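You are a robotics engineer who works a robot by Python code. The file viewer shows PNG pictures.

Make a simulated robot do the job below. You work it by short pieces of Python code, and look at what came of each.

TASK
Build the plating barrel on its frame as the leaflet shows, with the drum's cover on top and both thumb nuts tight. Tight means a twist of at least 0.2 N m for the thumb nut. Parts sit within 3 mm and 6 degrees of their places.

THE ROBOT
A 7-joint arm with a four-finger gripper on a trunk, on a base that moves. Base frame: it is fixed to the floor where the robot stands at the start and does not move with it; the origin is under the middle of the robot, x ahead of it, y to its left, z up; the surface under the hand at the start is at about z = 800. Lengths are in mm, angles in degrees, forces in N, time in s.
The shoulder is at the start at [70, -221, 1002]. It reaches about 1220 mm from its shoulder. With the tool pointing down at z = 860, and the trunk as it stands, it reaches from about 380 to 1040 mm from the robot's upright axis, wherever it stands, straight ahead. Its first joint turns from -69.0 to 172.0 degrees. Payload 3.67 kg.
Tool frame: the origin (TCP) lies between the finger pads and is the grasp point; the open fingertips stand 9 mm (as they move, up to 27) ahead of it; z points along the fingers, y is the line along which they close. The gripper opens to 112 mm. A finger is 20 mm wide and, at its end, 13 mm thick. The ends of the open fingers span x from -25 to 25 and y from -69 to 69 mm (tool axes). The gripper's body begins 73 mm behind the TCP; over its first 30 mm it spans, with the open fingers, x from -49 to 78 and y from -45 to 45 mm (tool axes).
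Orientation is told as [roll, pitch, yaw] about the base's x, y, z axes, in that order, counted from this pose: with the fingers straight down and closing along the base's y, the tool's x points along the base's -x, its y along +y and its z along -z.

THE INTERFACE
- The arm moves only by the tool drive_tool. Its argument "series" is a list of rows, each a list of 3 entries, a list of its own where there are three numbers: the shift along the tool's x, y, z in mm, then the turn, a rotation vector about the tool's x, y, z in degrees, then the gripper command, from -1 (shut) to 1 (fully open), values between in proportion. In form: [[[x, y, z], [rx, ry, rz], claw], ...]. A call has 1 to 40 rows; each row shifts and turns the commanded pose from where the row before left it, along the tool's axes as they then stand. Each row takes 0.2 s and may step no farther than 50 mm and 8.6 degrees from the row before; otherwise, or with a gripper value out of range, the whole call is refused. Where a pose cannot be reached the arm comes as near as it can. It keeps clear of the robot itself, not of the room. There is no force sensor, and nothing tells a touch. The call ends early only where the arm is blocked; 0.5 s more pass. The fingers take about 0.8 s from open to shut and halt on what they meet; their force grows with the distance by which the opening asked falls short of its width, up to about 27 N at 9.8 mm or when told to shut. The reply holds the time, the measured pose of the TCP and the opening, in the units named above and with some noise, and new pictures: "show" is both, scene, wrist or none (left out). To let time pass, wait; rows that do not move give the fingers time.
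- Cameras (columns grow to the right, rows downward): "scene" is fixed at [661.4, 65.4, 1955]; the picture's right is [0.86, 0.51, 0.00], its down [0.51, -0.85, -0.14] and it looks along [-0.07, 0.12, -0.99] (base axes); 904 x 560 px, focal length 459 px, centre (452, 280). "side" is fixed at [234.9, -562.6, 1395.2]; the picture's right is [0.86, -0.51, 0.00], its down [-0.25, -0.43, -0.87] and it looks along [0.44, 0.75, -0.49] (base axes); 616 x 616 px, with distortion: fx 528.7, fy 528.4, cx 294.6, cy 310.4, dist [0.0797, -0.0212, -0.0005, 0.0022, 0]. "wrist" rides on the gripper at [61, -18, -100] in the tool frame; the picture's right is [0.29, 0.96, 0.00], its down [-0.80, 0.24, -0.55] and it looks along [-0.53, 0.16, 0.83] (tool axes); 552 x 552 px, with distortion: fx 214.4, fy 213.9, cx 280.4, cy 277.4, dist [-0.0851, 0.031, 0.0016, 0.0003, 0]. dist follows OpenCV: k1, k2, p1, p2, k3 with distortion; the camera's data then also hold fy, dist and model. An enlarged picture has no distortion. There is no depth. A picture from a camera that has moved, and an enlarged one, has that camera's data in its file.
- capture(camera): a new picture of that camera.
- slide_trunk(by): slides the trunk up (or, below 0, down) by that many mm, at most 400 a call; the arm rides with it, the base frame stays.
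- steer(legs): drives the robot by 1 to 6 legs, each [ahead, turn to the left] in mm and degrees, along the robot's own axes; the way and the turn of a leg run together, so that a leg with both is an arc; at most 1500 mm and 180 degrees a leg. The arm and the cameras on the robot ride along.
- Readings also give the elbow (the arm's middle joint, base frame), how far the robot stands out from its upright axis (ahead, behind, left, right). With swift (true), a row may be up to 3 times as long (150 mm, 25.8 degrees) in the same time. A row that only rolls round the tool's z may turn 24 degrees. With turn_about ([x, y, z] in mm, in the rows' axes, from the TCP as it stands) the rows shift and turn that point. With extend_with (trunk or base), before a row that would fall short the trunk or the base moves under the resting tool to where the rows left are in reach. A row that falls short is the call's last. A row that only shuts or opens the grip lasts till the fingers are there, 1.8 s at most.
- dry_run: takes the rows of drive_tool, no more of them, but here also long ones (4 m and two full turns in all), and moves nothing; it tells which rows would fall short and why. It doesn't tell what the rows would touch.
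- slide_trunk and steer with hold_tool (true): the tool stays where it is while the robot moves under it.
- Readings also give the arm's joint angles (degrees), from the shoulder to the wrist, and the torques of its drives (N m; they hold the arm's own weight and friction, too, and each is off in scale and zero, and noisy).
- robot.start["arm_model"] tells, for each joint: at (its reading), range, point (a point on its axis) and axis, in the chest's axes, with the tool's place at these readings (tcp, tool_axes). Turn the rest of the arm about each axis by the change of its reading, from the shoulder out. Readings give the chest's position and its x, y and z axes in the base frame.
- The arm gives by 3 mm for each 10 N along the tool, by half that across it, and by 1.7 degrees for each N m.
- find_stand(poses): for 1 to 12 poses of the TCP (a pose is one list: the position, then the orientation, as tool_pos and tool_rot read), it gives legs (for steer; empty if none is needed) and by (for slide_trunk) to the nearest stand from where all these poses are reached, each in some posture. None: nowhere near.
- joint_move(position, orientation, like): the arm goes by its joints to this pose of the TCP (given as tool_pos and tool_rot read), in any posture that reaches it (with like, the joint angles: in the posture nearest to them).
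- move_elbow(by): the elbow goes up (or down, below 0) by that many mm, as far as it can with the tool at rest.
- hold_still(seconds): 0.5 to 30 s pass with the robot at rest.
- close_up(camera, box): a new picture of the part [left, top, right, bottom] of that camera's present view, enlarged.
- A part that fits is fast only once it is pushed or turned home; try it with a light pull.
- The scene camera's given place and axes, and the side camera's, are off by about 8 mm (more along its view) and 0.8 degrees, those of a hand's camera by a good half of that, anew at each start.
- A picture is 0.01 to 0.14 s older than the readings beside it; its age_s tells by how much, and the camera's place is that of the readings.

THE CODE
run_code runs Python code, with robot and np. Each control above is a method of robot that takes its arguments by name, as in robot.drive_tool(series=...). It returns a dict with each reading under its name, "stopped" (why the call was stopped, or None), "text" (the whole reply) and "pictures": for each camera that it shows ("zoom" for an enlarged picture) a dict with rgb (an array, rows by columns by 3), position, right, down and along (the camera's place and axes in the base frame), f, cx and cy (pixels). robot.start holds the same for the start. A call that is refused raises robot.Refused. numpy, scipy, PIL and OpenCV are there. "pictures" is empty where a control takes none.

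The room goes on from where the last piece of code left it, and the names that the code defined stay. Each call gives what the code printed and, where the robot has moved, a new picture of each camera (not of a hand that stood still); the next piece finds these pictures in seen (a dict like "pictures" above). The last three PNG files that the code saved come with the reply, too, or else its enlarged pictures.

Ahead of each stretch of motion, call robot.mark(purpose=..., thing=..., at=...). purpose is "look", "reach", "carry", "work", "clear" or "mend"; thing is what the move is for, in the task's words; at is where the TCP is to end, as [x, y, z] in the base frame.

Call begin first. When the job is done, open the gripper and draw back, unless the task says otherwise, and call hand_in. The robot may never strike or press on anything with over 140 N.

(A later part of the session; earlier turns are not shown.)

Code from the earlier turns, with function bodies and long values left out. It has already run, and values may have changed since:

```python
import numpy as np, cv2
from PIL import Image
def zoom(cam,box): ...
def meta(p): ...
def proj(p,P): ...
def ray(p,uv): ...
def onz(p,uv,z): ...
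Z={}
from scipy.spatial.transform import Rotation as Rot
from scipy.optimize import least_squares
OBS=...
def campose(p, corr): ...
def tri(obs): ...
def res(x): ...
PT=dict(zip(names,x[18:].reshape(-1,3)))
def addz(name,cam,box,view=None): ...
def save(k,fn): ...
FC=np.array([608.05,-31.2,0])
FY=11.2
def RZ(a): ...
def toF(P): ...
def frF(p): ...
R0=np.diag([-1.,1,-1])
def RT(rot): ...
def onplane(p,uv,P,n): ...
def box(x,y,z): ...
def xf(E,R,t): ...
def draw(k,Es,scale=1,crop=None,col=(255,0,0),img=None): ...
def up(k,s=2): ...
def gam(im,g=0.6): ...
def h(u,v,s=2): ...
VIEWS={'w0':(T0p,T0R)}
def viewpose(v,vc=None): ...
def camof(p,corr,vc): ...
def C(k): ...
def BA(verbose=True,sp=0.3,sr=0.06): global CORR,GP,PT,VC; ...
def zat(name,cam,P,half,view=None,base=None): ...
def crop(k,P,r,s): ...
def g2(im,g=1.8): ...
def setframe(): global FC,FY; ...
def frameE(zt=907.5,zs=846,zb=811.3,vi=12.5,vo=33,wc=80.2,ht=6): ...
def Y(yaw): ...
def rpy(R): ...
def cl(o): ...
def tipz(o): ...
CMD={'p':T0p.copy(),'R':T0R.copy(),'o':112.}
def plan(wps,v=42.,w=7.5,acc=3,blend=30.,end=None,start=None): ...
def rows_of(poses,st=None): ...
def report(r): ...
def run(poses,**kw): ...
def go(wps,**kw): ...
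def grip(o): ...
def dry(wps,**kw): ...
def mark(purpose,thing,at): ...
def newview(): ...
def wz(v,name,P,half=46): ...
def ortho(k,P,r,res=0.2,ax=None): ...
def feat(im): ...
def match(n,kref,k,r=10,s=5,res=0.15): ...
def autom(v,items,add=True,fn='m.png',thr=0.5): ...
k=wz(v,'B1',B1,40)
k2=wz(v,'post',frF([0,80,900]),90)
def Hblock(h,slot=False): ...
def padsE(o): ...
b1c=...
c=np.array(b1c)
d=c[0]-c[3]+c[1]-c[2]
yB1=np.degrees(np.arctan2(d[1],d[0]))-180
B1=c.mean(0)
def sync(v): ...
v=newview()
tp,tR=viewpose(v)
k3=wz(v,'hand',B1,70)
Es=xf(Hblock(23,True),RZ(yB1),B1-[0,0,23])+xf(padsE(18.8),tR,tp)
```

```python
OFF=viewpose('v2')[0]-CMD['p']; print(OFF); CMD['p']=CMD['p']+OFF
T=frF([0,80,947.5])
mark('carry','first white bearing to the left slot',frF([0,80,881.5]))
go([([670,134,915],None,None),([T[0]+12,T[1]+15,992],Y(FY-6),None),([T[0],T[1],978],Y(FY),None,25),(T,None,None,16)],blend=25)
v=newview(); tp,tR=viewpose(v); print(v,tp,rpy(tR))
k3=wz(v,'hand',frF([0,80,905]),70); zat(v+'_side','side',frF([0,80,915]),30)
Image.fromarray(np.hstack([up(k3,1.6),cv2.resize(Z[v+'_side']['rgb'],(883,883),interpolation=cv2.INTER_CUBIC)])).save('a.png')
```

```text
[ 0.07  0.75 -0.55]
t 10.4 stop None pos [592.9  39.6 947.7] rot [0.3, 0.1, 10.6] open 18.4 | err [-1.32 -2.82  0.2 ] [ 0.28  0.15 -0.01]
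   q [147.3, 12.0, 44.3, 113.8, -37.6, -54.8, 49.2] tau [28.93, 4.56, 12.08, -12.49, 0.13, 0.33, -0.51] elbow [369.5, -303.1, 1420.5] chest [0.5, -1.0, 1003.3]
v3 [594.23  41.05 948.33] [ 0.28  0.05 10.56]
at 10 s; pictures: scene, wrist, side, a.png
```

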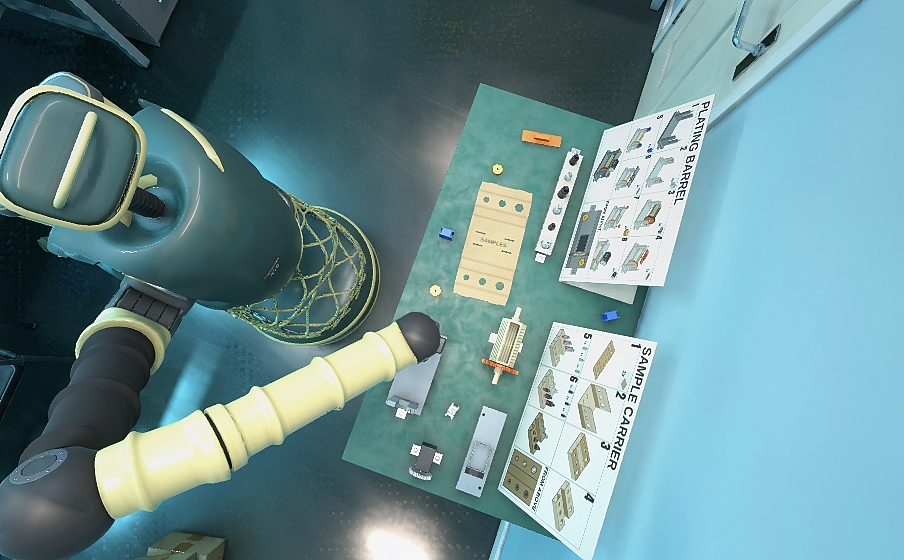

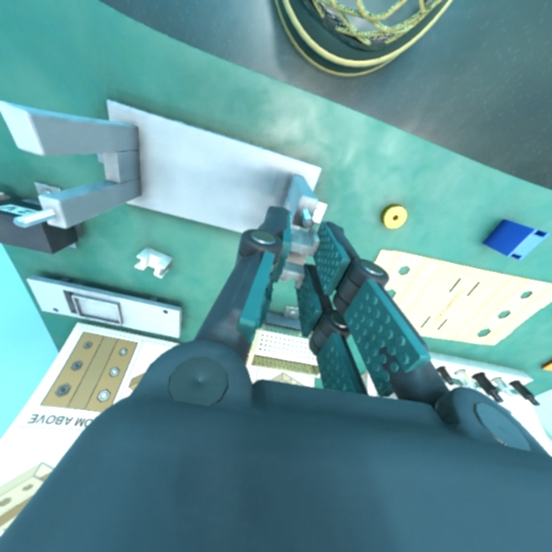

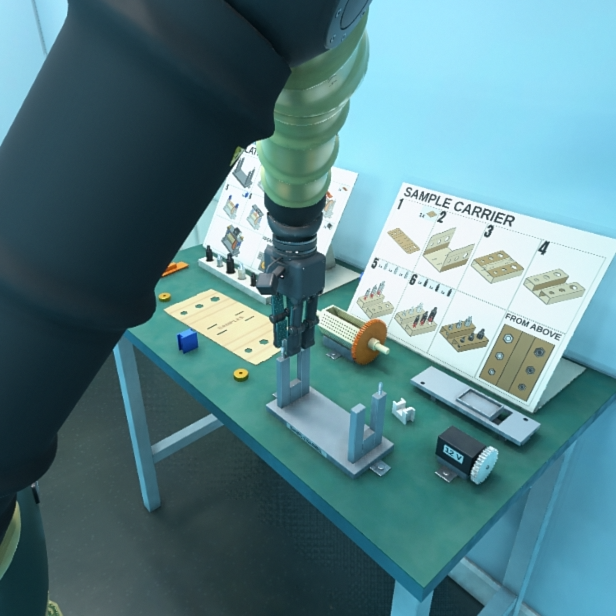

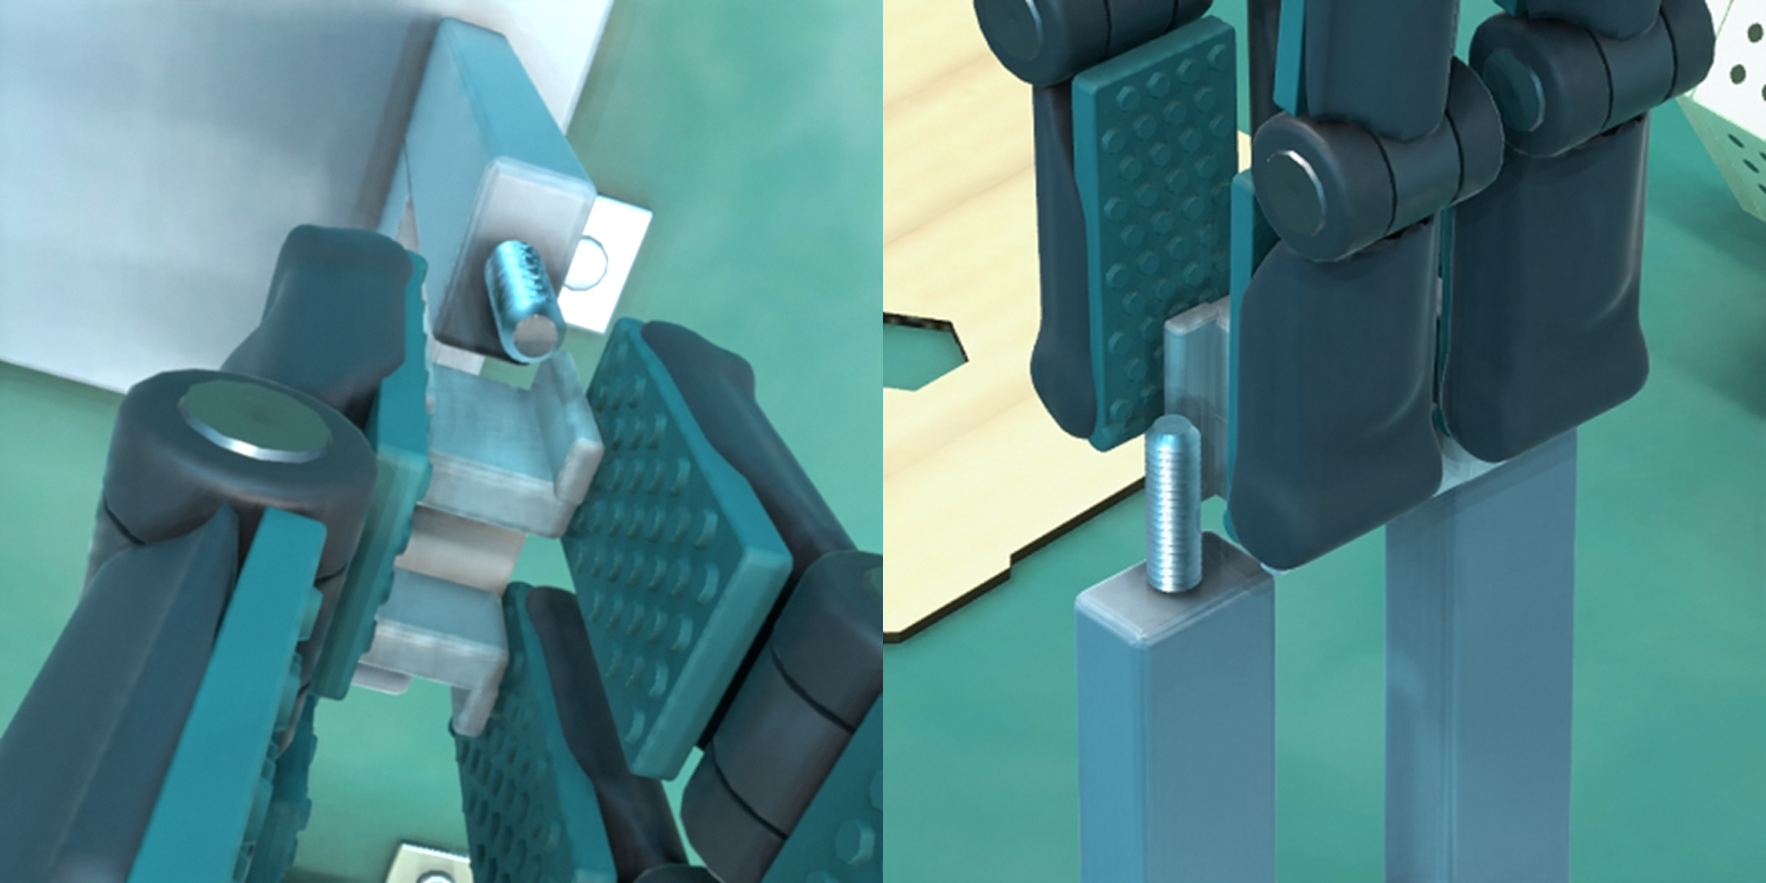

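```python
OBS['F_fl'].pop('v2_F_fl',None)
autom(v,[('hex1','s_blue',12),('hex2','s_blue',14),('card2','s_blue',8),('nut1','s_blue',6),('F_nl','s_frame',6),('F_nr','w_frame',6),('ph1','s_plate',6),('ph2','s_plate',6),('pl1','s_plate',6),('pl2','s_plate',6),('hex4','w_right',10),('hex5','w_right',12),('postRn','s_frame',12)])
OBS['studL'][k3]=h(535,335,1.6)
k=wz(v,'R',frF([0,-80,900]),70)
Image.fromarray(up(k,1.6)).save('a.png')
```

```text
hex1 0.92 [-0.15  0.11]
hex2 0.52 [-0.19 -0.06]
card2 0.94 [0.02 0.2 ]
nut1 0.97 [-0.27  0.26]
F_nl 0.92 [-0.12  0.29]
F_nr 0.92 [0.56 1.07]
ph1 0.91 [0.37 0.4 ]
ph2 0.9 [-0.24  1.06]
pl1 0.65 [0.31 0.05]
pl2 0.91 [0.23 0.51]
hex4 0.89 [-2.06  0.25]
hex5 0.9 [-1.62  0.16]
postRn 0.53 [ 1.38 -0.48]
at 10 s; pictures: a.png
```

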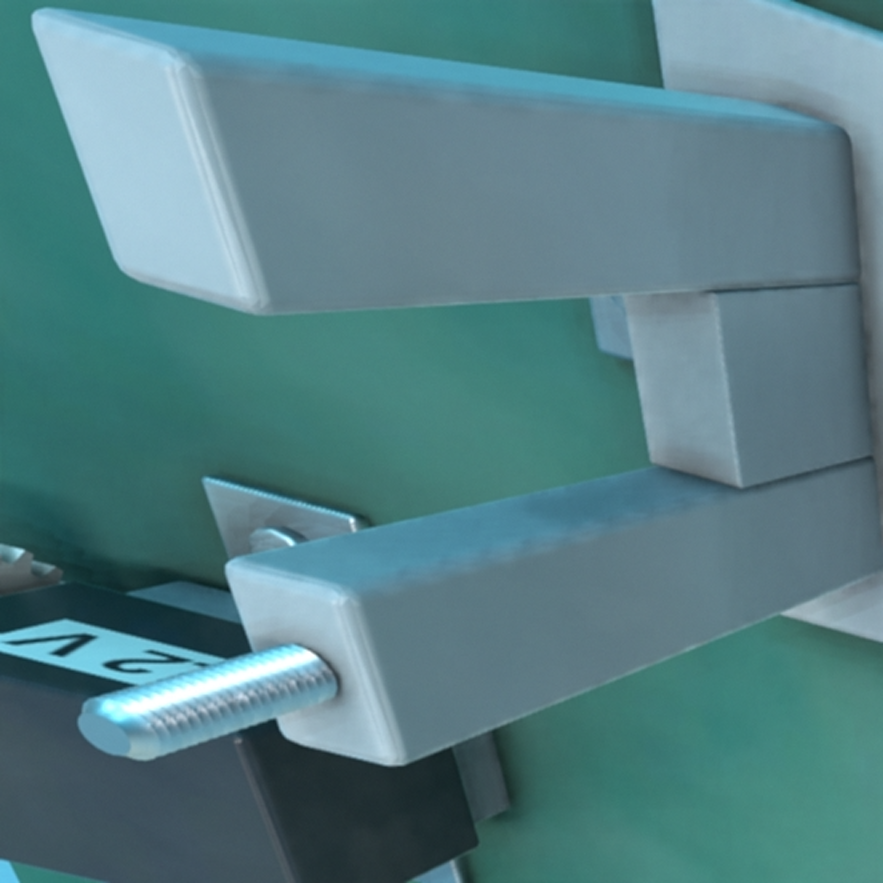

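```python
from scipy.ndimage import map_coordinates
OBS['postRn'].pop(v+'_postRn',None)
OBS['studR'][k]=h(104,734,1.6); OBS['studL'].pop('d_frame');OBS['studR'].pop('d_frame')
OBS['studL']['d_pL']=h(365,287,1.5);OBS['studR']['d_pR']=h(1498-924,168,1.5);OBS['studL']['v1_side']=h(1441-1104,943,2);OBS['studL']['s_pL']=(319,237);OBS['studR']['s_pR']=(551,353)
BA(sp=0.7,sr=0.1); setframe(); print(toF(PT['studL']),toF(PT['studR']),toF(PT['F_nl']),PT['card2'])
def bx(x,y,z,r=0.,R=np.eye(3),t=np.zeros(3)):
    lo=np.array([min(x),min(y),min(z)],float);hi=np.array([max(x),max(y),max(z)],float)
    return dict(c=R@((lo+hi)/2)+t,h=(hi-lo)/2,R=R,r=r)
def mv(M,R,t): return [dict(b,c=R@b['c']+t,R=R@b['R']) for b in M]
def hidden(cam,P,M,eps=0.25):
    hid=np.zeros(len(P),bool)
    for b in M:
        o=(cam-b['c'])@b['R']; d=(P-cam)@b['R']; Ld=np.linalg.norm(d,axis=1); hh=b['h']-0.45*b['r']-0.03
        with np.errstate(all='ignore'):
            t1=(-hh-o)/d;t2=(hh-o)/d
        tn=np.minimum(t1,t2).max(1);tf=np.maximum(t1,t2).min(1)
        hid|=(tn<tf)&(tn<1-eps/Ld)&(tf>0)
    return hid
def silh(cam,M,step=1.0,crease=False):
    P=[];D=[];N=[];I=[]
    for ib,b in enumerate(M):
        o=(cam-b['c'])@b['R']; r=b['r']; hi=b['h']-r
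        for a in range(3):
            i,j=[q for q in range(3) if q!=a]
            for si in (-1,1):
                for sj in (-1,1):
                    fi=si*o[i]>b['h'][i]; fj=sj*o[j]>b['h'][j]
                    if fi==fj and not (crease and fi and r<0.35): continue
                    L=hi[a]-0.3
                    if L<=0: continue
                    n=max(int(2*L/step),2); p=np.zeros((n,3)); p[:,a]=np.linspace(-L,L,n); p[:,i]=si*hi[i]; p[:,j]=sj*hi[j]
                    e=np.eye(3)[a]; nn=np.cross(e,p[0]-o); nn/=np.linalg.norm(nn)
                    if nn[i]*si+nn[j]*sj<0: nn=-nn
                    p=p+r*nn
                    P.append(p@b['R'].T+b['c']);D.append(np.tile(b['R']@e,(n,1)));N.append(np.tile(b['R']@nn,(n,1)));I+=[ib]*n
    P,D,N,I=np.vstack(P),np.vstack(D),np.vstack(N),np.array(I)
    ok=np.ones(len(P),bool)
    for ib,b in enumerate(M):
        ok&=~((np.abs((P-b['c'])@b['R'])<b['h']+0.9).all(1)&(I!=ib))
    return P[ok],D[ok],N[ok]
def handM(o,m=0.5):
    M=[]; t=tipz(o); kz=t-48.55; ky=o/2+13
    for sx in (-1,1):
        for sy in (-1,1):
            X=(sx*(5-m),sx*(25+m))
            M.append(bx(X,(sy*(o/2-0.1),sy*(o/2+13+m)),(t-46,t+m)))
            M.append(bx((sx*3,sx*27),(sy*(ky-9.5),sy*(ky+9.5)),(kz-9.5,kz+9.5)))
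            a=np.arcsin((ky-28)/56); Rl=Rot.from_rotvec([-sy*a,0,0]).as_matrix()
            M.append(bx(X,(-sy*13.5,sy*8),(8,50),R=Rl,t=np.array([0,sy*28,-77.7])))
    M.append(bx((-28,28),(-38,38),(-135,-73))); M.append(bx((-27,27),(-38,-18),(-80,-68)));M.append(bx((-27,27),(18,38),(-80,-68)))
    return M
def edgeobs(k,M,occ,wmm,step=1.0,crease=False,ming=3.):
    p=C(k); cam=p['position']; P,D,N=silh(cam,M,step,crease)
    ok=~hidden(cam,P,M)&~hidden(cam,P,occ)&~hidden(cam,P+N*0.8,occ)&((P-cam)@p['along']>10); P,D,N=P[ok],D[ok],N[ok]
    if len(P)==0: return None
    uv=proj(p,P); t=proj(p,P+D*.1)-uv; t/=np.linalg.norm(t,axis=1)[:,None]; n=np.c_[-t[:,1],t[:,0]]
    sc=((proj(p,P+N*.1)-uv)*n).sum(1)*10; n*=np.sign(sc)[:,None]; sc=np.abs(sc)
    H,W=p['rgb'].shape[:2]; mg=wmm*sc+4; ok=(uv[:,0]>mg)&(uv[:,0]<W-mg)&(uv[:,1]>mg)&(uv[:,1]<H-mg)
    P,uv,t,n,sc=P[ok],uv[ok],t[ok],n[ok],sc[ok]
    if len(P)==0: return None
    s=np.linspace(-1,1,41); im=cv2.GaussianBlur(p['rgb'].astype(np.float32),(0,0),0.9); G=0
    def samp(off,dt):
        Q=uv[:,None,:]+(s[None,:]*wmm*sc[:,None]+off)[...,None]*n[:,None,:]+dt*t[:,None,:]
        return cv2.remap(im,Q[...,0].astype(np.float32),Q[...,1].astype(np.float32),cv2.INTER_LINEAR)
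    for dt in (-2,0,2): G=G+samp(1,dt)-samp(-1,dt)
    G=np.linalg.norm(G/3,axis=2); Gw=G*np.exp(-0.5*(s/0.9)**2); j=Gw.argmax(1); ii=np.arange(len(j)); ok=(j>0)&(j<40)&(G[ii,j]>ming); j=np.clip(j,1,39)
    a,b,c=G[ii,j-1],G[ii,j],G[ii,j+1]; dj=np.clip(0.5*(a-c)/(a-2*b+c-1e-6),-1,1)
    q=uv+(((j+dj)/20-1)*wmm*sc)[:,None]*n
    return dict(P=P[ok],q=q[ok],n=n[ok],sc=sc[ok],k=k)
def fit(M,R,t,pics,sig=(3,3,3,2,2,2),ws=(1.5,0.8,0.5),step=1.0,crease=False,show=None,s=1.5,verb=True):
    """rigid fit of model M (pose R,t); pics: list of (picture, occluders). sig: prior in the object's axes"""
    x=np.zeros(6); sig=np.array(sig,float)
    def pose(x): return R@Rot.from_rotvec(np.radians(x[3:])).as_matrix(),t+R@x[:3]
    for w in ws:
        Rc,tc=pose(x); ob=[edgeobs(k,mv(M,Rc,tc),occ,w,step,crease) for k,occ in pics]; ob=[o for o in ob if o is not None and len(o['P'])]
        for o in ob: o['L']=(o['P']-tc)@Rc; o['c']=C(o['k'])
        def rs(x):
            Rc,tc=pose(x); return np.concatenate([((proj(o['c'],o['L']@Rc.T+tc)-o['q'])*o['n']).sum(1)/o['sc']/0.15 for o in ob])
        def ff(x):
            r=rs(x); return np.r_[np.sign(r)*np.sqrt(np.log1p(r*r))*0.6,x/sig]
        sol=least_squares(ff,x); x=sol.x
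    r=rs(x)*0.15; Rc,tc=pose(x)
    if verb: print('fit d',x,'sd',np.sqrt(np.diag(np.linalg.inv(sol.jac.T@sol.jac))),'n',[len(o['P']) for o in ob],'mad %.2f'%np.median(np.abs(r)))
    if show:
        ims=[]
        for o in ob:
            im=up(o['k'],s)
            for a,b in zip(proj(o['c'],o['L']@Rc.T+tc),o['q']):
                cv2.circle(im,tuple(np.round(((b+.5)*s-.5)*16).astype(int)),24,(255,255,0),-1,cv2.LINE_AA,4); cv2.circle(im,tuple(np.round(((a+.5)*s-.5)*16).astype(int)),20,(255,0,0),-1,cv2.LINE_AA,4)
            ims.append(im)
        sheet(ims,show)
    return Rc,tc
def sheet(ims,fn,maxw=1900):
    Hh=max(i.shape[0] for i in ims); im=np.hstack([cv2.copyMakeBorder(i,0,Hh-i.shape[0],0,0,cv2.BORDER_CONSTANT) for i in ims])
    if im.shape[1]>maxw: im=cv2.resize(im,None,fx=maxw/im.shape[1],fy=maxw/im.shape[1],interpolation=cv2.INTER_AREA)
    Image.fromarray(im).save(fn)
def postM(zt=106.3,r=1.2):   # one upright, origin at its middle on the table
    return [bx((12.5,32.5),(-6,6),(5,zt),r),bx((-32.5,-12.5),(-6,6),(5,zt),r),bx((-12.5,12.5),(-6,6),(5,45),0.2)]
def HM(hh,slot=False,r=0.6):  # origin at the bottom middle
    M=[bx((s*12.1,s*17),(t*6.4,t*9.4),(0,hh),r) for s in (-1,1) for t in (-1,1)]
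    if slot: M+=[bx((s*6.3,s*12.1),(-9.4,9.4),(10,hh),1.0) for s in (-1,1)]+[bx((-12.1,12.1),(-9.4,9.4),(0,10),0.3)]
    else: M+=[bx((-12.1,12.1),(-9.4,9.4),(0,hh),0.5)]
    return M
ZT=801.2
tp,tR=viewpose(v); hand=mv(handM(18.8),tR,tp)
Rb,tb=tR@R0,tp+tR@[0,0,35.7]
Rb,tb=fit(HM(23,True),Rb,tb,[(k3,hand),(v+'_side',hand)],sig=(2,.5,1,.5,1,.5),step=0.6,crease=True,show='a.png')
print('bearing in tool',tR.T@(tb-tp),Rot.from_matrix((tR@R0).T@Rb).as_rotvec(degrees=True))
occ=hand+mv(HM(23,True),Rb,tb)
Rp,tq=fit(postM(),RZ(FY),frF([0,80,ZT]),[(k3,occ),(v+'_side',occ),('d_pL',[]),('s_pL',[])],sig=(2,2,2,.05,.05,.2),step=1.5,show='b.png')
print('bearing vs post',Rp.T@(tb-tq),Rot.from_matrix(Rp.T@Rb).as_rotvec(degrees=True))
```

```text
{'scene': array([-0.67, -1.23,  3.24, -0.41, -0.35,  0.98]), 'side': array([-3.78, -0.1 ,  3.74, -0.6 ,  0.42,  0.2 ]), 'wrist': array([-7.51, -1.26,  5.72, -0.16, -0.31,  0.13])}
{'xo': 24.85, 'xi': 5.04, 'yp': 56.31, 'zt': 8.86, 'zu': -36.43, 'bx': 26.11, 'by': 27.89, 'bz': -77.72, 'kx': 26.02, 'kx2': -4.12, 'ky': 69.18, 'kz': -39.9}
{'w0': array([ 0.01, -0.19,  0.2 ,  0.03, -0.11,  0.02]), 'v1': array([ 0.  ,  0.75, -0.19, -0.03,  0.01, -0.01]), 'v2': array([ 0.22, -0.82,  0.55,  0.01,  0.06,  0.05]), 'v3': array([-0.16,  0.15, -0.53,  0.  , -0.05, -0.  ])}
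tool res [2.3, 4.1, 0.9, 2.7, 9.8, 1.3, 2.4, 0.7, 2.7, 2.5, 4.8, 0.9, 5.8, 1.1, 1.6, 1.3, 1.0, 2.0, 0.4, 0.8, 0.2, 0.6, 0.5, 0.4, 1.0, 1.0, 2.3]
  big F_nl {'s_frame': 0.3, 'd_frame': 2.0, 'w_frame': 1.3, 'w_mid': 2.5, 'v1_F_nl': 0.2, 'v2_F_nl': 0.2, 'v3_F_nl': 0.6}
  big card3 {'s_drum': 0.2, 'w_mid': 1.7, 'd_drum': 2.2, 'w_blue2': 0.4, 'v1_card3': 0.2, 'v2_card3': 0.2}
[608.56 -36.23   0.  ] 10.530834268183355
[-22.58  79.99 927.6 ] [ 22.58 -79.99 927.67] [-44.55  99.32 810.39] [591.04 173.51 801.18]
fit d [ 0.37  0.21 -1.74 -0.21  0.24  0.09] sd [0.1  0.12 0.18 0.45 0.27 0.35] n [57, 30] mad 0.08
bearing in tool [-0.37  0.21 37.44] [-0.21  0.24  0.09]
fit d [ 0.27  0.08 -0.35 -0.08 -0.02  0.42] sd [0.04 0.03 0.05 0.02 0.03 0.04] n [118, 129, 291, 327] mad 0.12
bearing vs post [  0.03  -1.08 109.51] [ 0.14  0.25 -0.31]
at 10 s; pictures: a.png, b.png
```

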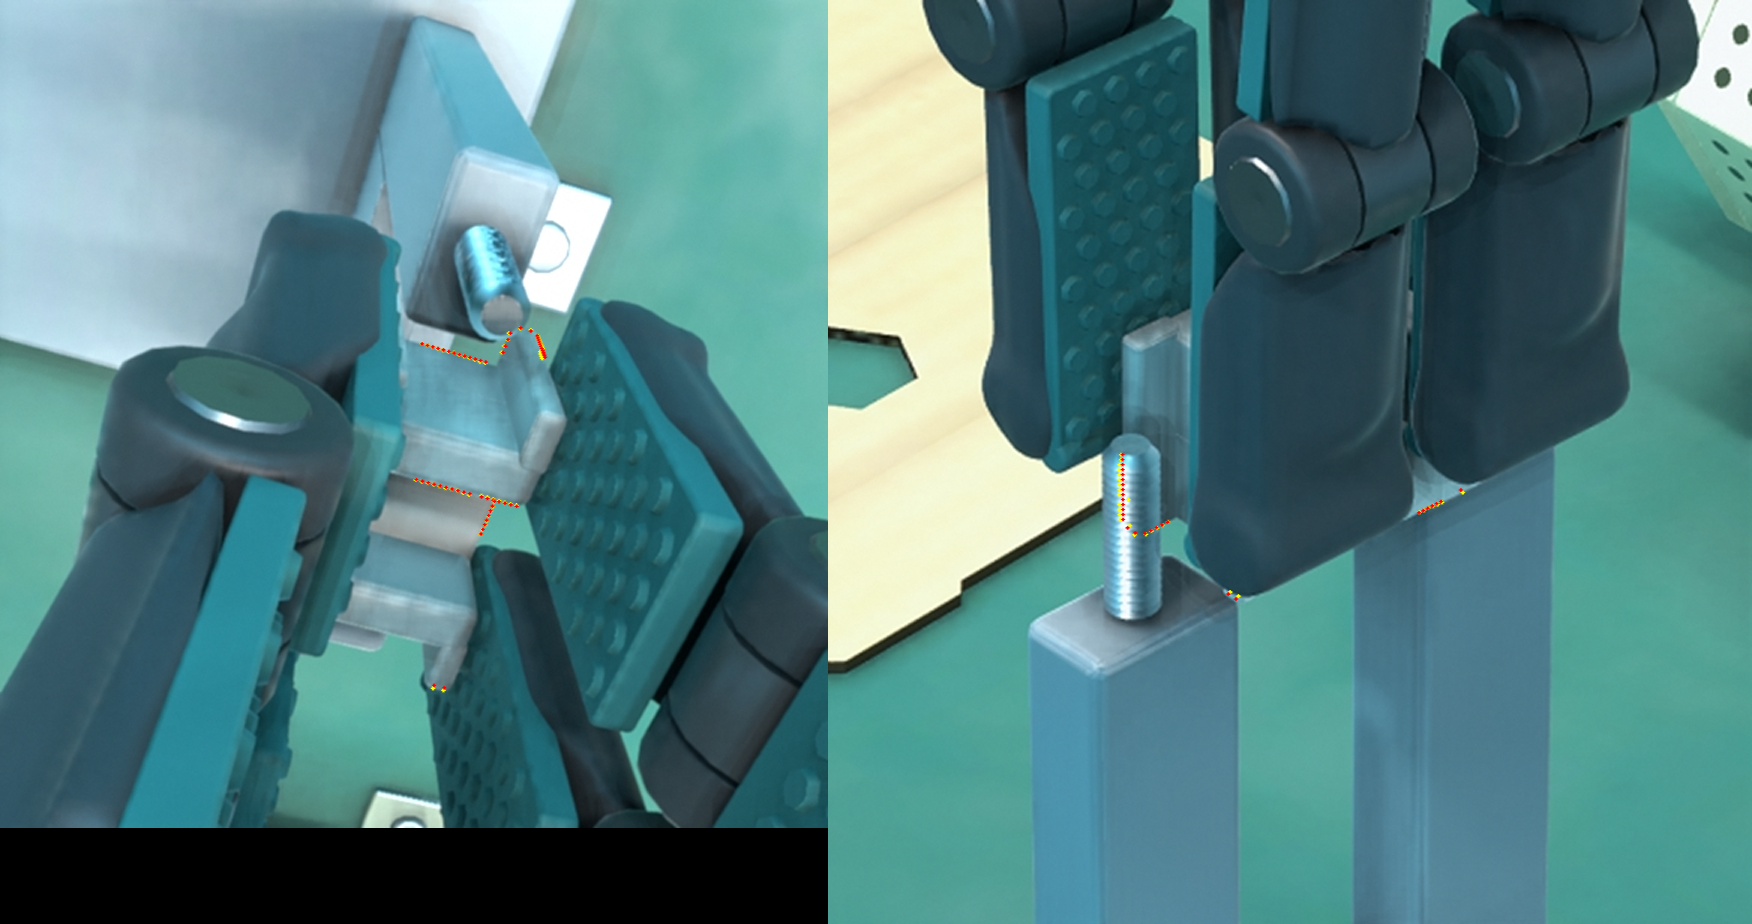

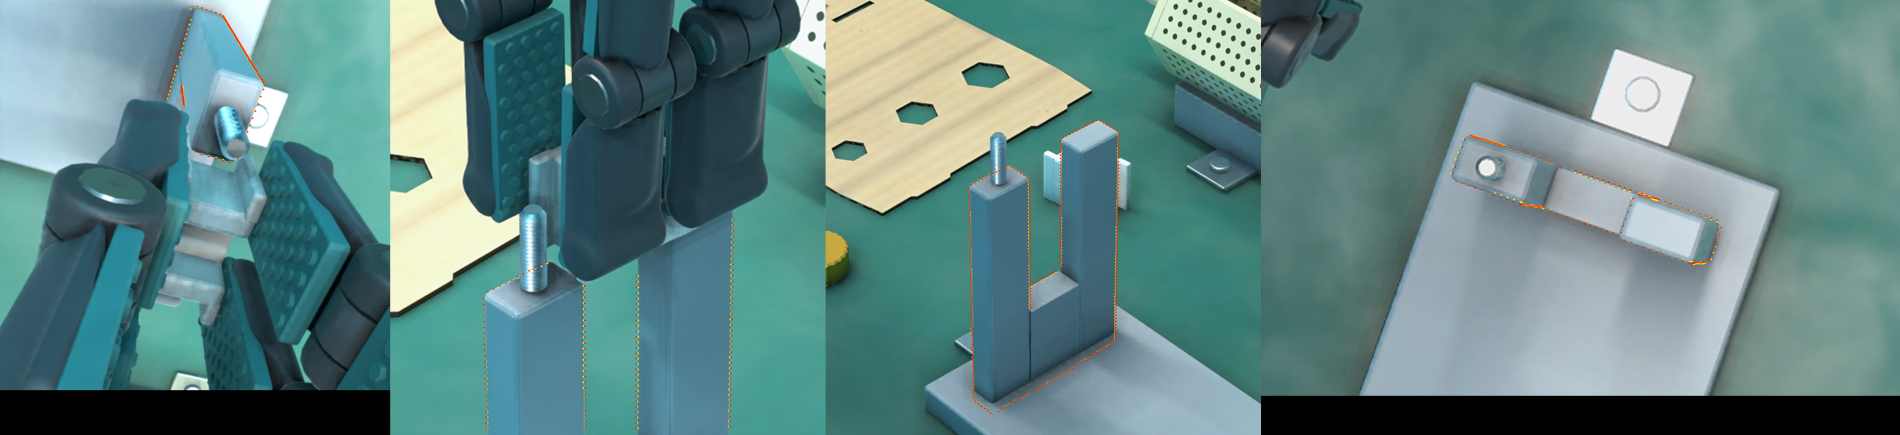

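```python
def edgeobs(k,M,occ,wmm,step=1.0,crease=False,ming=3.):
    p=C(k); cam=p['position']; P,D,N=silh(cam,M,step,crease)
    U=(cam-P)/np.linalg.norm(cam-P,axis=1)[:,None]
    ok=~hidden(cam,P,M)&~hidden(cam,P+U*1.5,occ)&~hidden(cam,P+N*0.6+U*6,occ)&~hidden(cam,P-N*0.6+U*6,occ)&((P-cam)@p['along']>10); P,D,N=P[ok],D[ok],N[ok]
    if len(P)==0: return None
    uv=proj(p,P); t=proj(p,P+D*.1)-uv; t/=np.linalg.norm(t,axis=1)[:,None]; n=np.c_[-t[:,1],t[:,0]]
    sc=((proj(p,P+N*.1)-uv)*n).sum(1)*10; n*=np.sign(sc)[:,None]; sc=np.abs(sc)
    H,W=p['rgb'].shape[:2]; mg=wmm*sc+4; ok=(uv[:,0]>mg)&(uv[:,0]<W-mg)&(uv[:,1]>mg)&(uv[:,1]<H-mg)
    P,uv,t,n,sc=P[ok],uv[ok],t[ok],n[ok],sc[ok]
    if len(P)==0: return None
    s=np.linspace(-1,1,41); im=cv2.GaussianBlur(p['rgb'].astype(np.float32),(0,0),0.9); G=0
    def samp(off,dt):
        Q=uv[:,None,:]+(s[None,:]*wmm*sc[:,None]+off)[...,None]*n[:,None,:]+dt*t[:,None,:]
        return cv2.remap(im,Q[...,0].astype(np.float32),Q[...,1].astype(np.float32),cv2.INTER_LINEAR)
    for dt in (-2,0,2): G=G+samp(1,dt)-samp(-1,dt)
    G=np.linalg.norm(G/3,axis=2); Gw=G*np.exp(-0.5*(s/0.9)**2); j=Gw.argmax(1); ii=np.arange(len(j)); ok=(j>0)&(j<40)&(G[ii,j]>ming); j=np.clip(j,1,39)
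    a,b,c=G[ii,j-1],G[ii,j],G[ii,j+1]; dj=np.clip(0.5*(a-c)/(a-2*b+c-1e-6),-1,1)
    q=uv+(((j+dj)/20-1)*wmm*sc)[:,None]*n
    return dict(P=P[ok],q=q[ok],n=n[ok],sc=sc[ok],k=k)
def fitp(Mf,par,psig,R,t,pics,sig=(3,3,3,2,2,2),ws=(1.2,0.7,0.5),step=1.,crease=False):
    """pose and sizes: coordinate search on the edge cost"""
    par=dict(par)
    for it in range(3):
        R,t=fit(Mf(**par),R,t,pics,sig,ws if it==0 else (0.6,),step,crease,verb=False)
        for a,d in psig.items():
            cs=[]
            vals=par[a]+d*np.linspace(-1,1,7)/(it+1)
            for val in vals:
                M=mv(Mf(**dict(par,**{a:val})),R,t); r=[]
                for k,occ in pics:
                    o=edgeobs(k,M,occ,0.8,step,crease)
                    if o is not None and len(o['P']): r.append(((proj(C(k),o['P'])-o['q'])*o['n']).sum(1)/o['sc'])
                cs.append(np.mean(np.log1p((np.concatenate(r)/0.15)**2)))
            par[a]=float(vals[np.argmin(cs)])
    print({a:round(b,2) for a,b in par.items()},min(cs)); return par,R,t
ZT=800.2
def postM(zt=106.8,r=1.2,vi=12.5,vo=32.5,ht=6.,zs=45.5):
    return [bx((vi,vo),(-ht,ht),(5,zt),r),bx((-vo,-vi),(-ht,ht),(5,zt),r),bx((-vi,vi),(-ht,ht),(5,zs),0.2)]
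def baseM(): return mv([bx((-45,45),(-100,100),(0,10.4),0.8)],RZ(FY),FC+[0,0,ZT])
def studM(): return [bx((-3,3),(-3,3),(-21,0),0,np.eye(3),PT[s]) for s in ('studL','studR')]
st=studM()+baseM()
ppar,Rp,tq=fitp(postM,dict(zt=106.8,r=1.2,vi=12.5,vo=32.5,ht=6.,zs=45.5),dict(zt=.6,vi=.3,vo=.3,ht=.3,zs=.6),RZ(FY),frF([0,80,ZT]),[(k3,occ+st),(v+'_side',occ+st),('d_pL',st),('s_pL',st),('v1_post',st+mv(handM(48),*viewpose('v1')[::-1]))],sig=(2,2,.01,.05,.05,.3),step=1.5)
print(toF(tq),Rot.from_matrix(RZ(FY).T@Rp).as_rotvec(degrees=True))
def HM(hh=23.5,slot=True,r=0.6,a=12.1,L=17.,g=6.4,T=9.4,u=6.3,zf=10.):
    M=[bx((s*(a-1),s*L),(t*g,t*T),(0,hh),r) for s in (-1,1) for t in (-1,1)]
    if slot: M+=[bx((s*u,s*a),(-T,T),(zf-2,hh),1.0) for s in (-1,1)]+[bx((-a,a),(-T,T),(0,zf),0.3)]
    else: M+=[bx((-a,a),(-T,T),(0,hh),0.5)]
    return M
bpar,Rb1,tb1=fitp(HM,dict(hh=23.5,a=12.1,L=17.,g=6.4,T=9.4,u=6.3,zf=10.),dict(hh=.9,a=.3,L=.3,g=.3,T=.3,u=.3,zf=.9),RZ(yB1),np.r_[B1[:2],ZT],[('v1_B1',[]),('s_B1',[]),('w_B1',[])],sig=(2,2,.2,.1,.1,1),step=0.6,crease=True)
print(tb1)
Rb,tb=fit(HM(**bpar),Rb,tb,[(k3,hand+st),(v+'_side',hand+st)],sig=(2,.5,1,.5,1,.5),step=0.6,crease=True,show='a.png')
print('bearing in tool',tR.T@(tb-tp),Rot.from_matrix((tR@R0).T@Rb).as_rotvec(degrees=True))
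print('bearing vs post',Rp.T@(tb-tq),Rot.from_matrix(Rp.T@Rb).as_rotvec(degrees=True))
p2,R2=viewpose('v2'); print('from the pick',R2.T@(tb1-p2))
_=fit(postM(**ppar),Rp,tq,[(k3,occ+st),(v+'_side',occ+st)],sig=(2,2,.01,.05,.05,.3),step=1.5,show='b.png')
```

```text
{'zt': 107.0, 'r': 1.2, 'vi': 12.92, 'vo': 32.27, 'ht': 6.05, 'zs': 45.0} 0.6714591684665173
[  0.03  79.99 800.2 ] [-0.12 -0.01  0.44]
{'hh': 22.05, 'a': 12.05, 'L': 17.0, 'g': 6.55, 'T': 9.3, 'u': 6.32, 'zf': 11.1} 0.5363586305067489
[671.71 136.43 800.55]
fit d [-0.64 -0.52  1.65 -0.2   0.86 -0.48] sd [0.11 0.12 0.27 0.33 0.29 0.23] n [109, 20] mad 0.05
bearing in tool [ 0.26 -0.31 35.79] [-0.41  1.1  -0.39]
bearing vs post [ -0.37  -1.59 111.81] [-0.01  1.11 -0.8 ]
from the pick [-0.11 -0.12 36.4 ]
fit d [0.06 0.04 0.   0.03 0.03 0.04] sd [0.1  0.11 0.01 0.04 0.04 0.08] n [89, 122] mad 0.06
at 10 s; pictures: a.png, b.png
```

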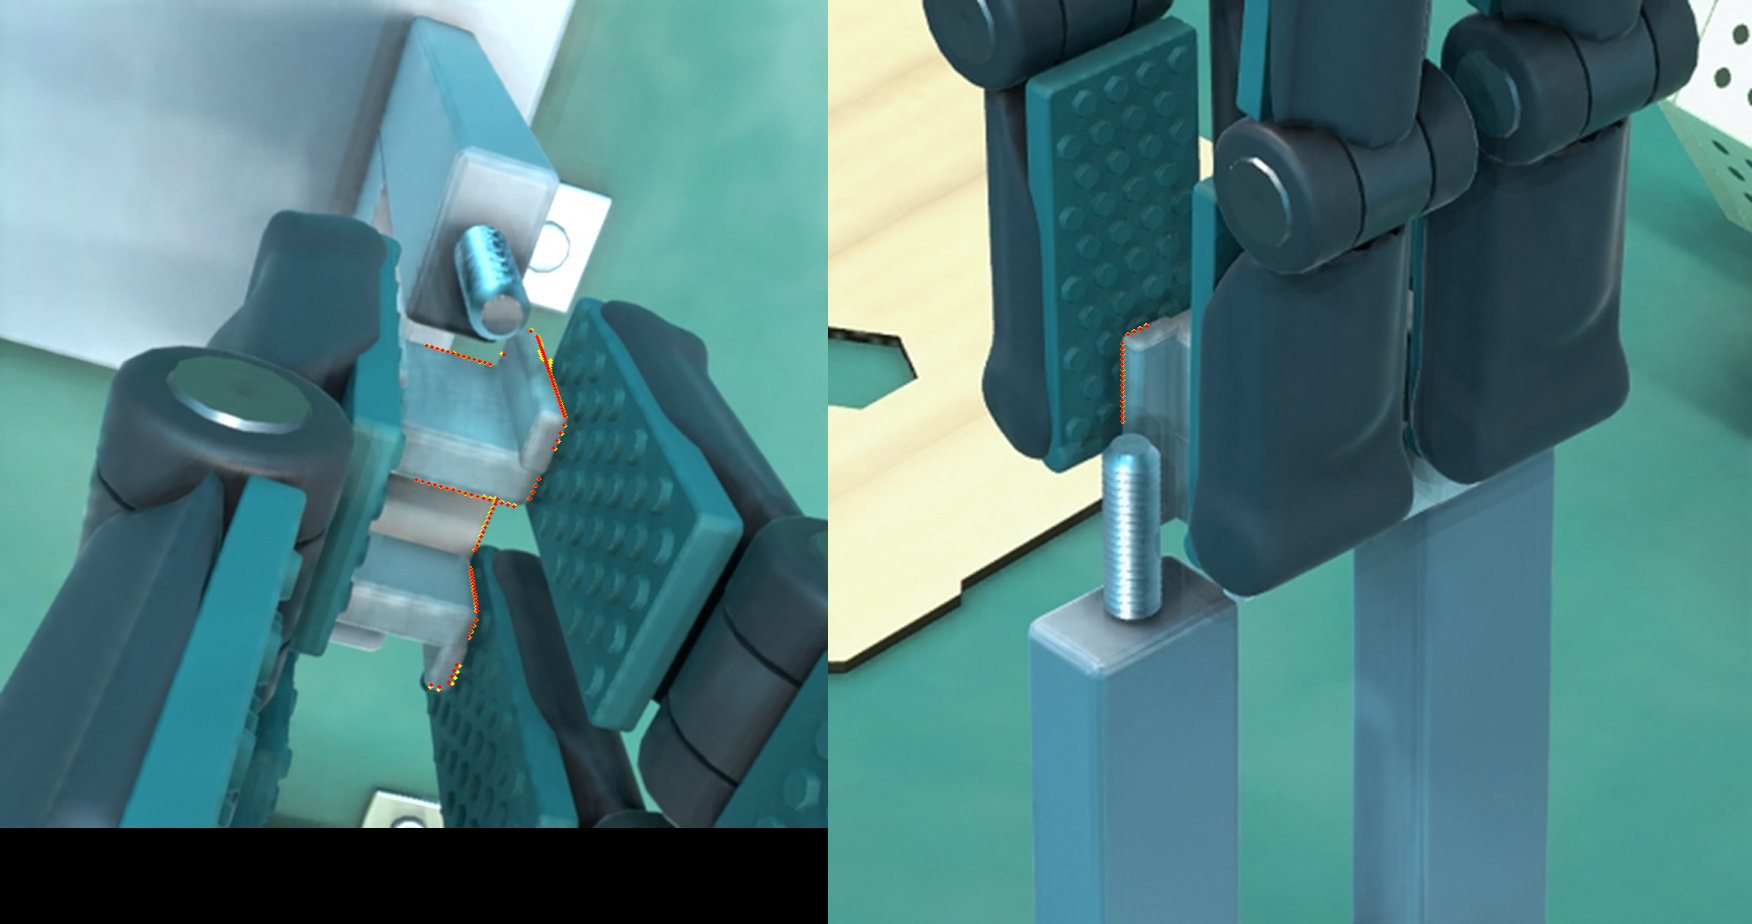

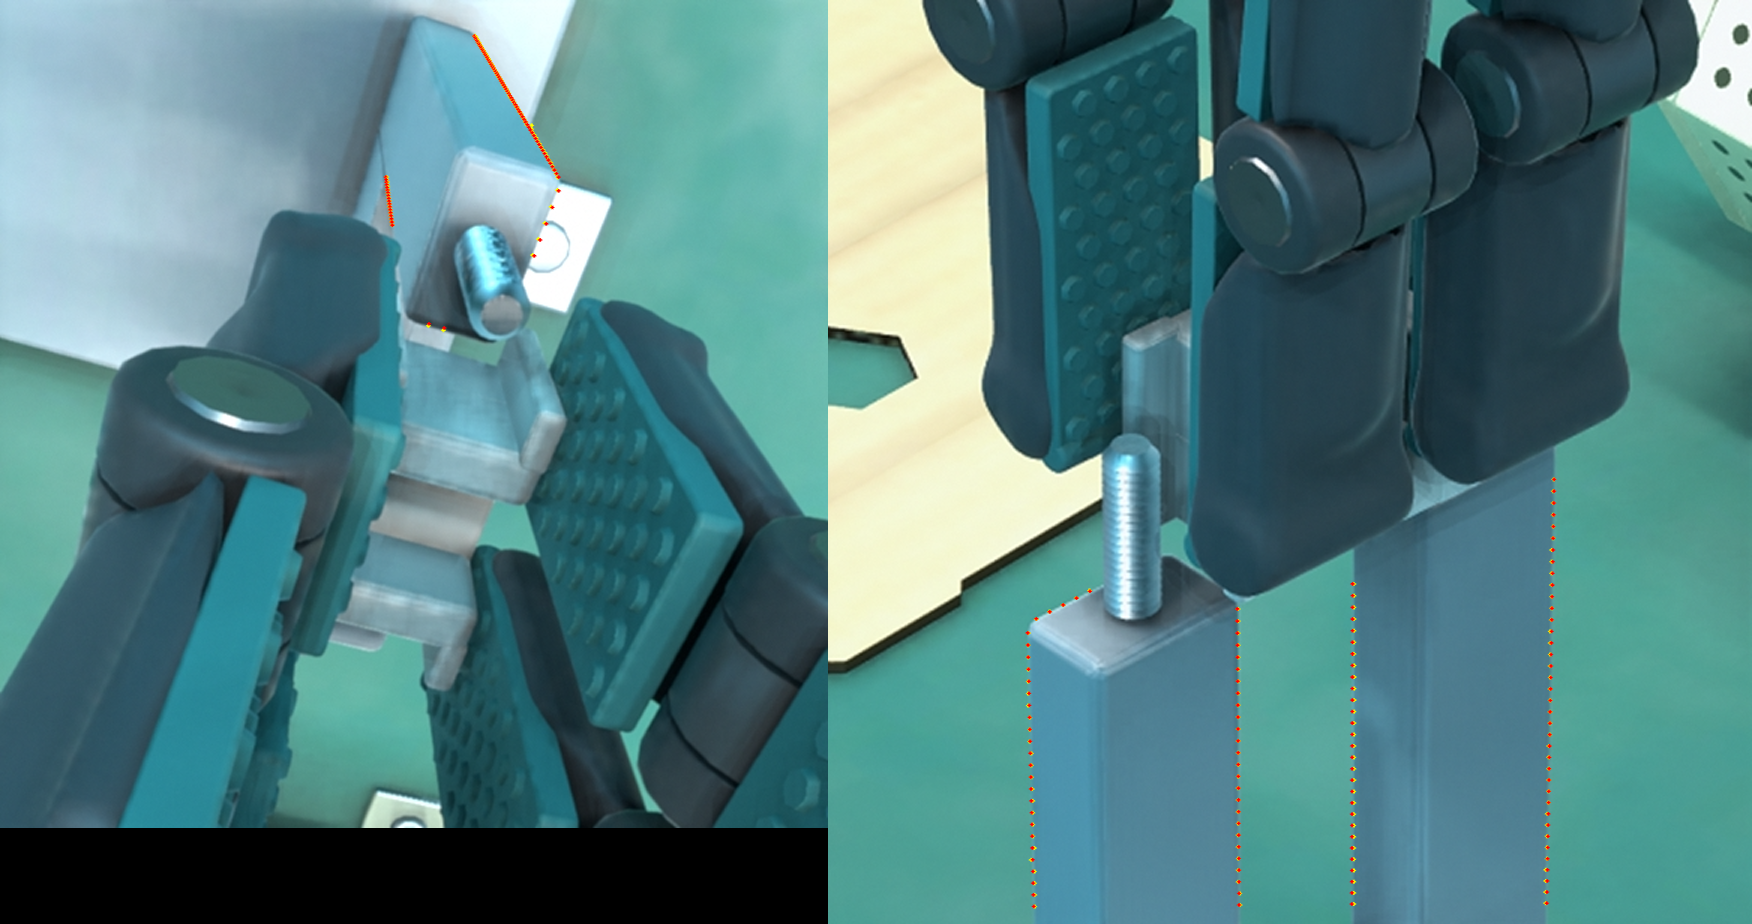

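```python
ppar=dict(zt=107.0,r=1.7,vi=12.6,vo=32.6,ht=6.1,zs=45.0)
bpar=dict(hh=23.,a=12.1,L=17.,g=6.5,T=9.4,u=6.35,zf=10.8)
def dF(v_,w_,z_): return RZ(FY)@np.array([v_,w_,z_],float)
p0=CMD['p'].copy(); Rn=Rot.from_rotvec(np.radians([-0.25,0,0.05])).as_matrix()@CMD['R']
go([(p0+dF(0.1,1.45,-1.5),Rn,None,4),(p0+dF(0.1,1.45,-7.5),None,None,4)],blend=0.5)
def look(P,wh=70,sh=30,fn='a.png',s=1.6):
    global v,tp,tR,kw,ks
    v=newview(); tp,tR=viewpose(v); print(v,tp,toF(tp),rpy(tR))
    kw=wz(v,'hand',P,wh); ks=v+'_side'; zat(ks,'side',P,sh)
    if fn: sheet([up(kw,s),up(ks,s*552/616)],fn)
look(frF([0,80,908]))
```

```text
t 11.3 stop None pos [593.9  41.  939.9] rot [0.1, 0.2, 10.6] open 18.4 | err [-0.16 -2.86 -0.1 ] [ 0.31  0.21 -0.06]
   q [146.7, 11.7, 44.3, 113.9, -38.1, -54.4, 49.8] tau [29.28, 4.37, 12.54, -12.11, 0.19, 0.35, -0.54] elbow [372.0, -300.5, 1413.0] chest [0.6, -1.0, 1002.6]
v4 [593.08  43.37 941.58] [ -0.67  81.09 941.58] [ 0.11  0.05 10.57]
at 11 s; pictures: scene, wrist, side, a.png
```

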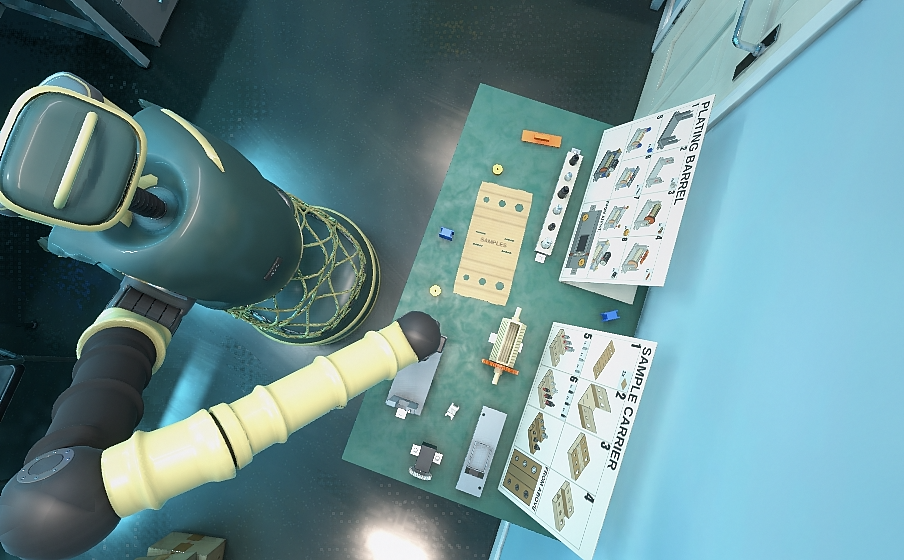

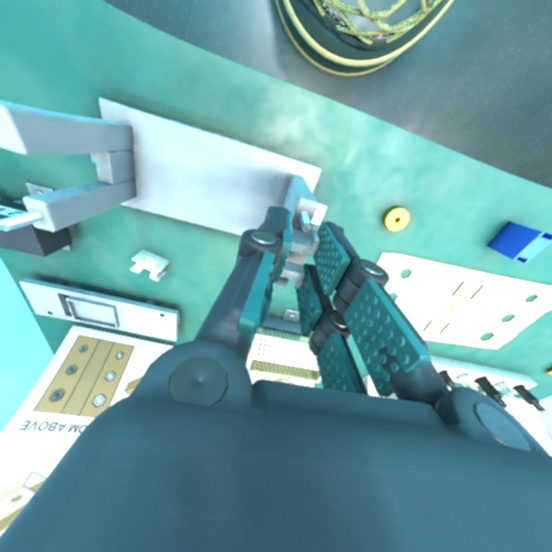

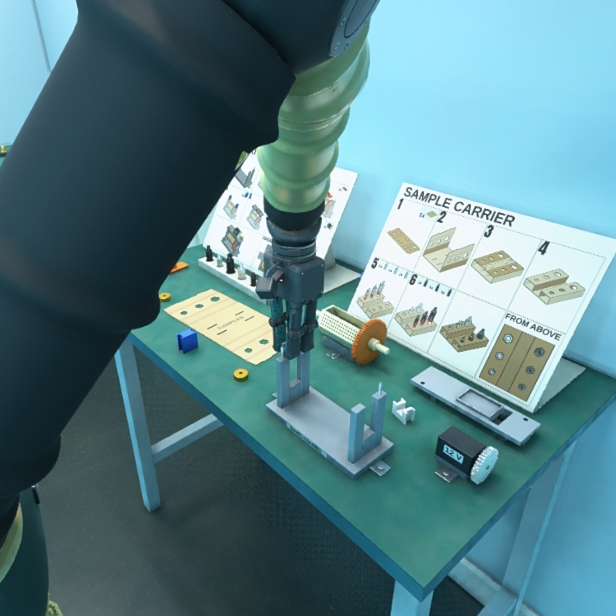

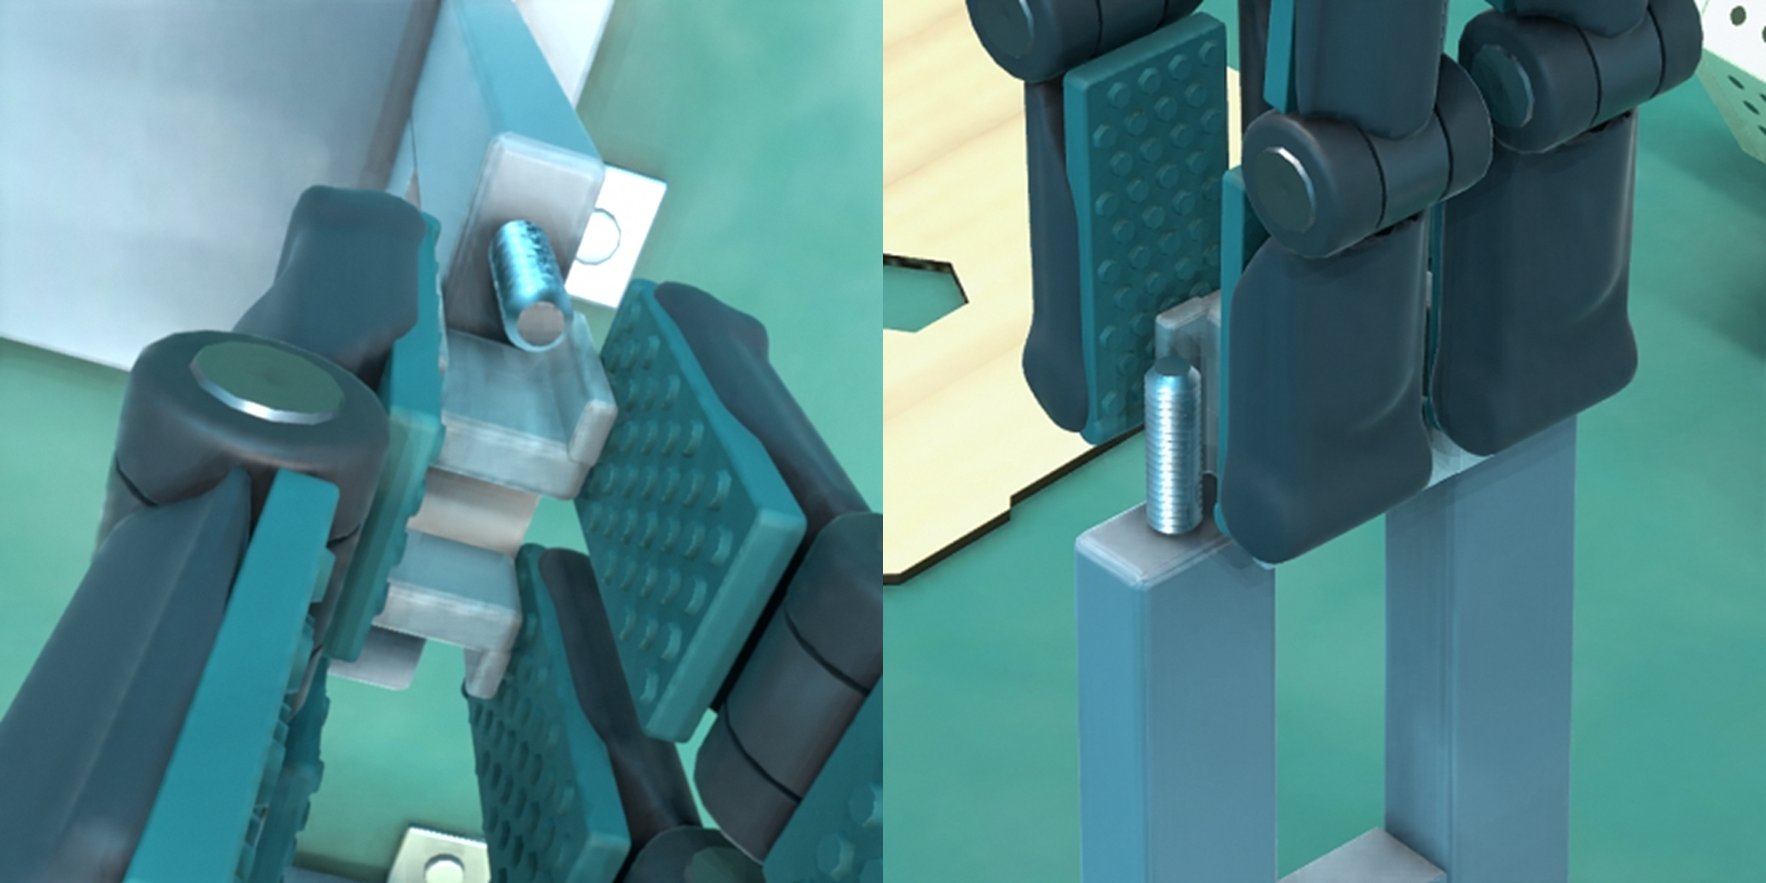

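```python
p0=CMD['p'].copy()
go([([p0[0],p0[1],890],None,None,16),([p0[0],p0[1],880.8],None,None,6)])
look(frF([0,80,860]))
```

```text
t 12.9 stop None pos [594.1  40.7 882.3] rot [0.0, 0.0, 10.5] open 18.4 | err [ 0.04 -3.16  1.5 ] [ 0.25 -0.   -0.16]
   q [143.7, 9.1, 41.6, 115.7, -40.9, -48.2, 51.7] tau [28.35, 3.58, 12.19, -9.92, 0.55, 1.02, -0.45] elbow [399.3, -278.2, 1406.0] chest [0.8, -1.0, 1002.3]
v5 [593.24  42.99 881.89] [ -0.59  80.68 881.89] [ 0.02  0.02 10.62]
at 13 s; pictures: scene, wrist, side, a.png
```

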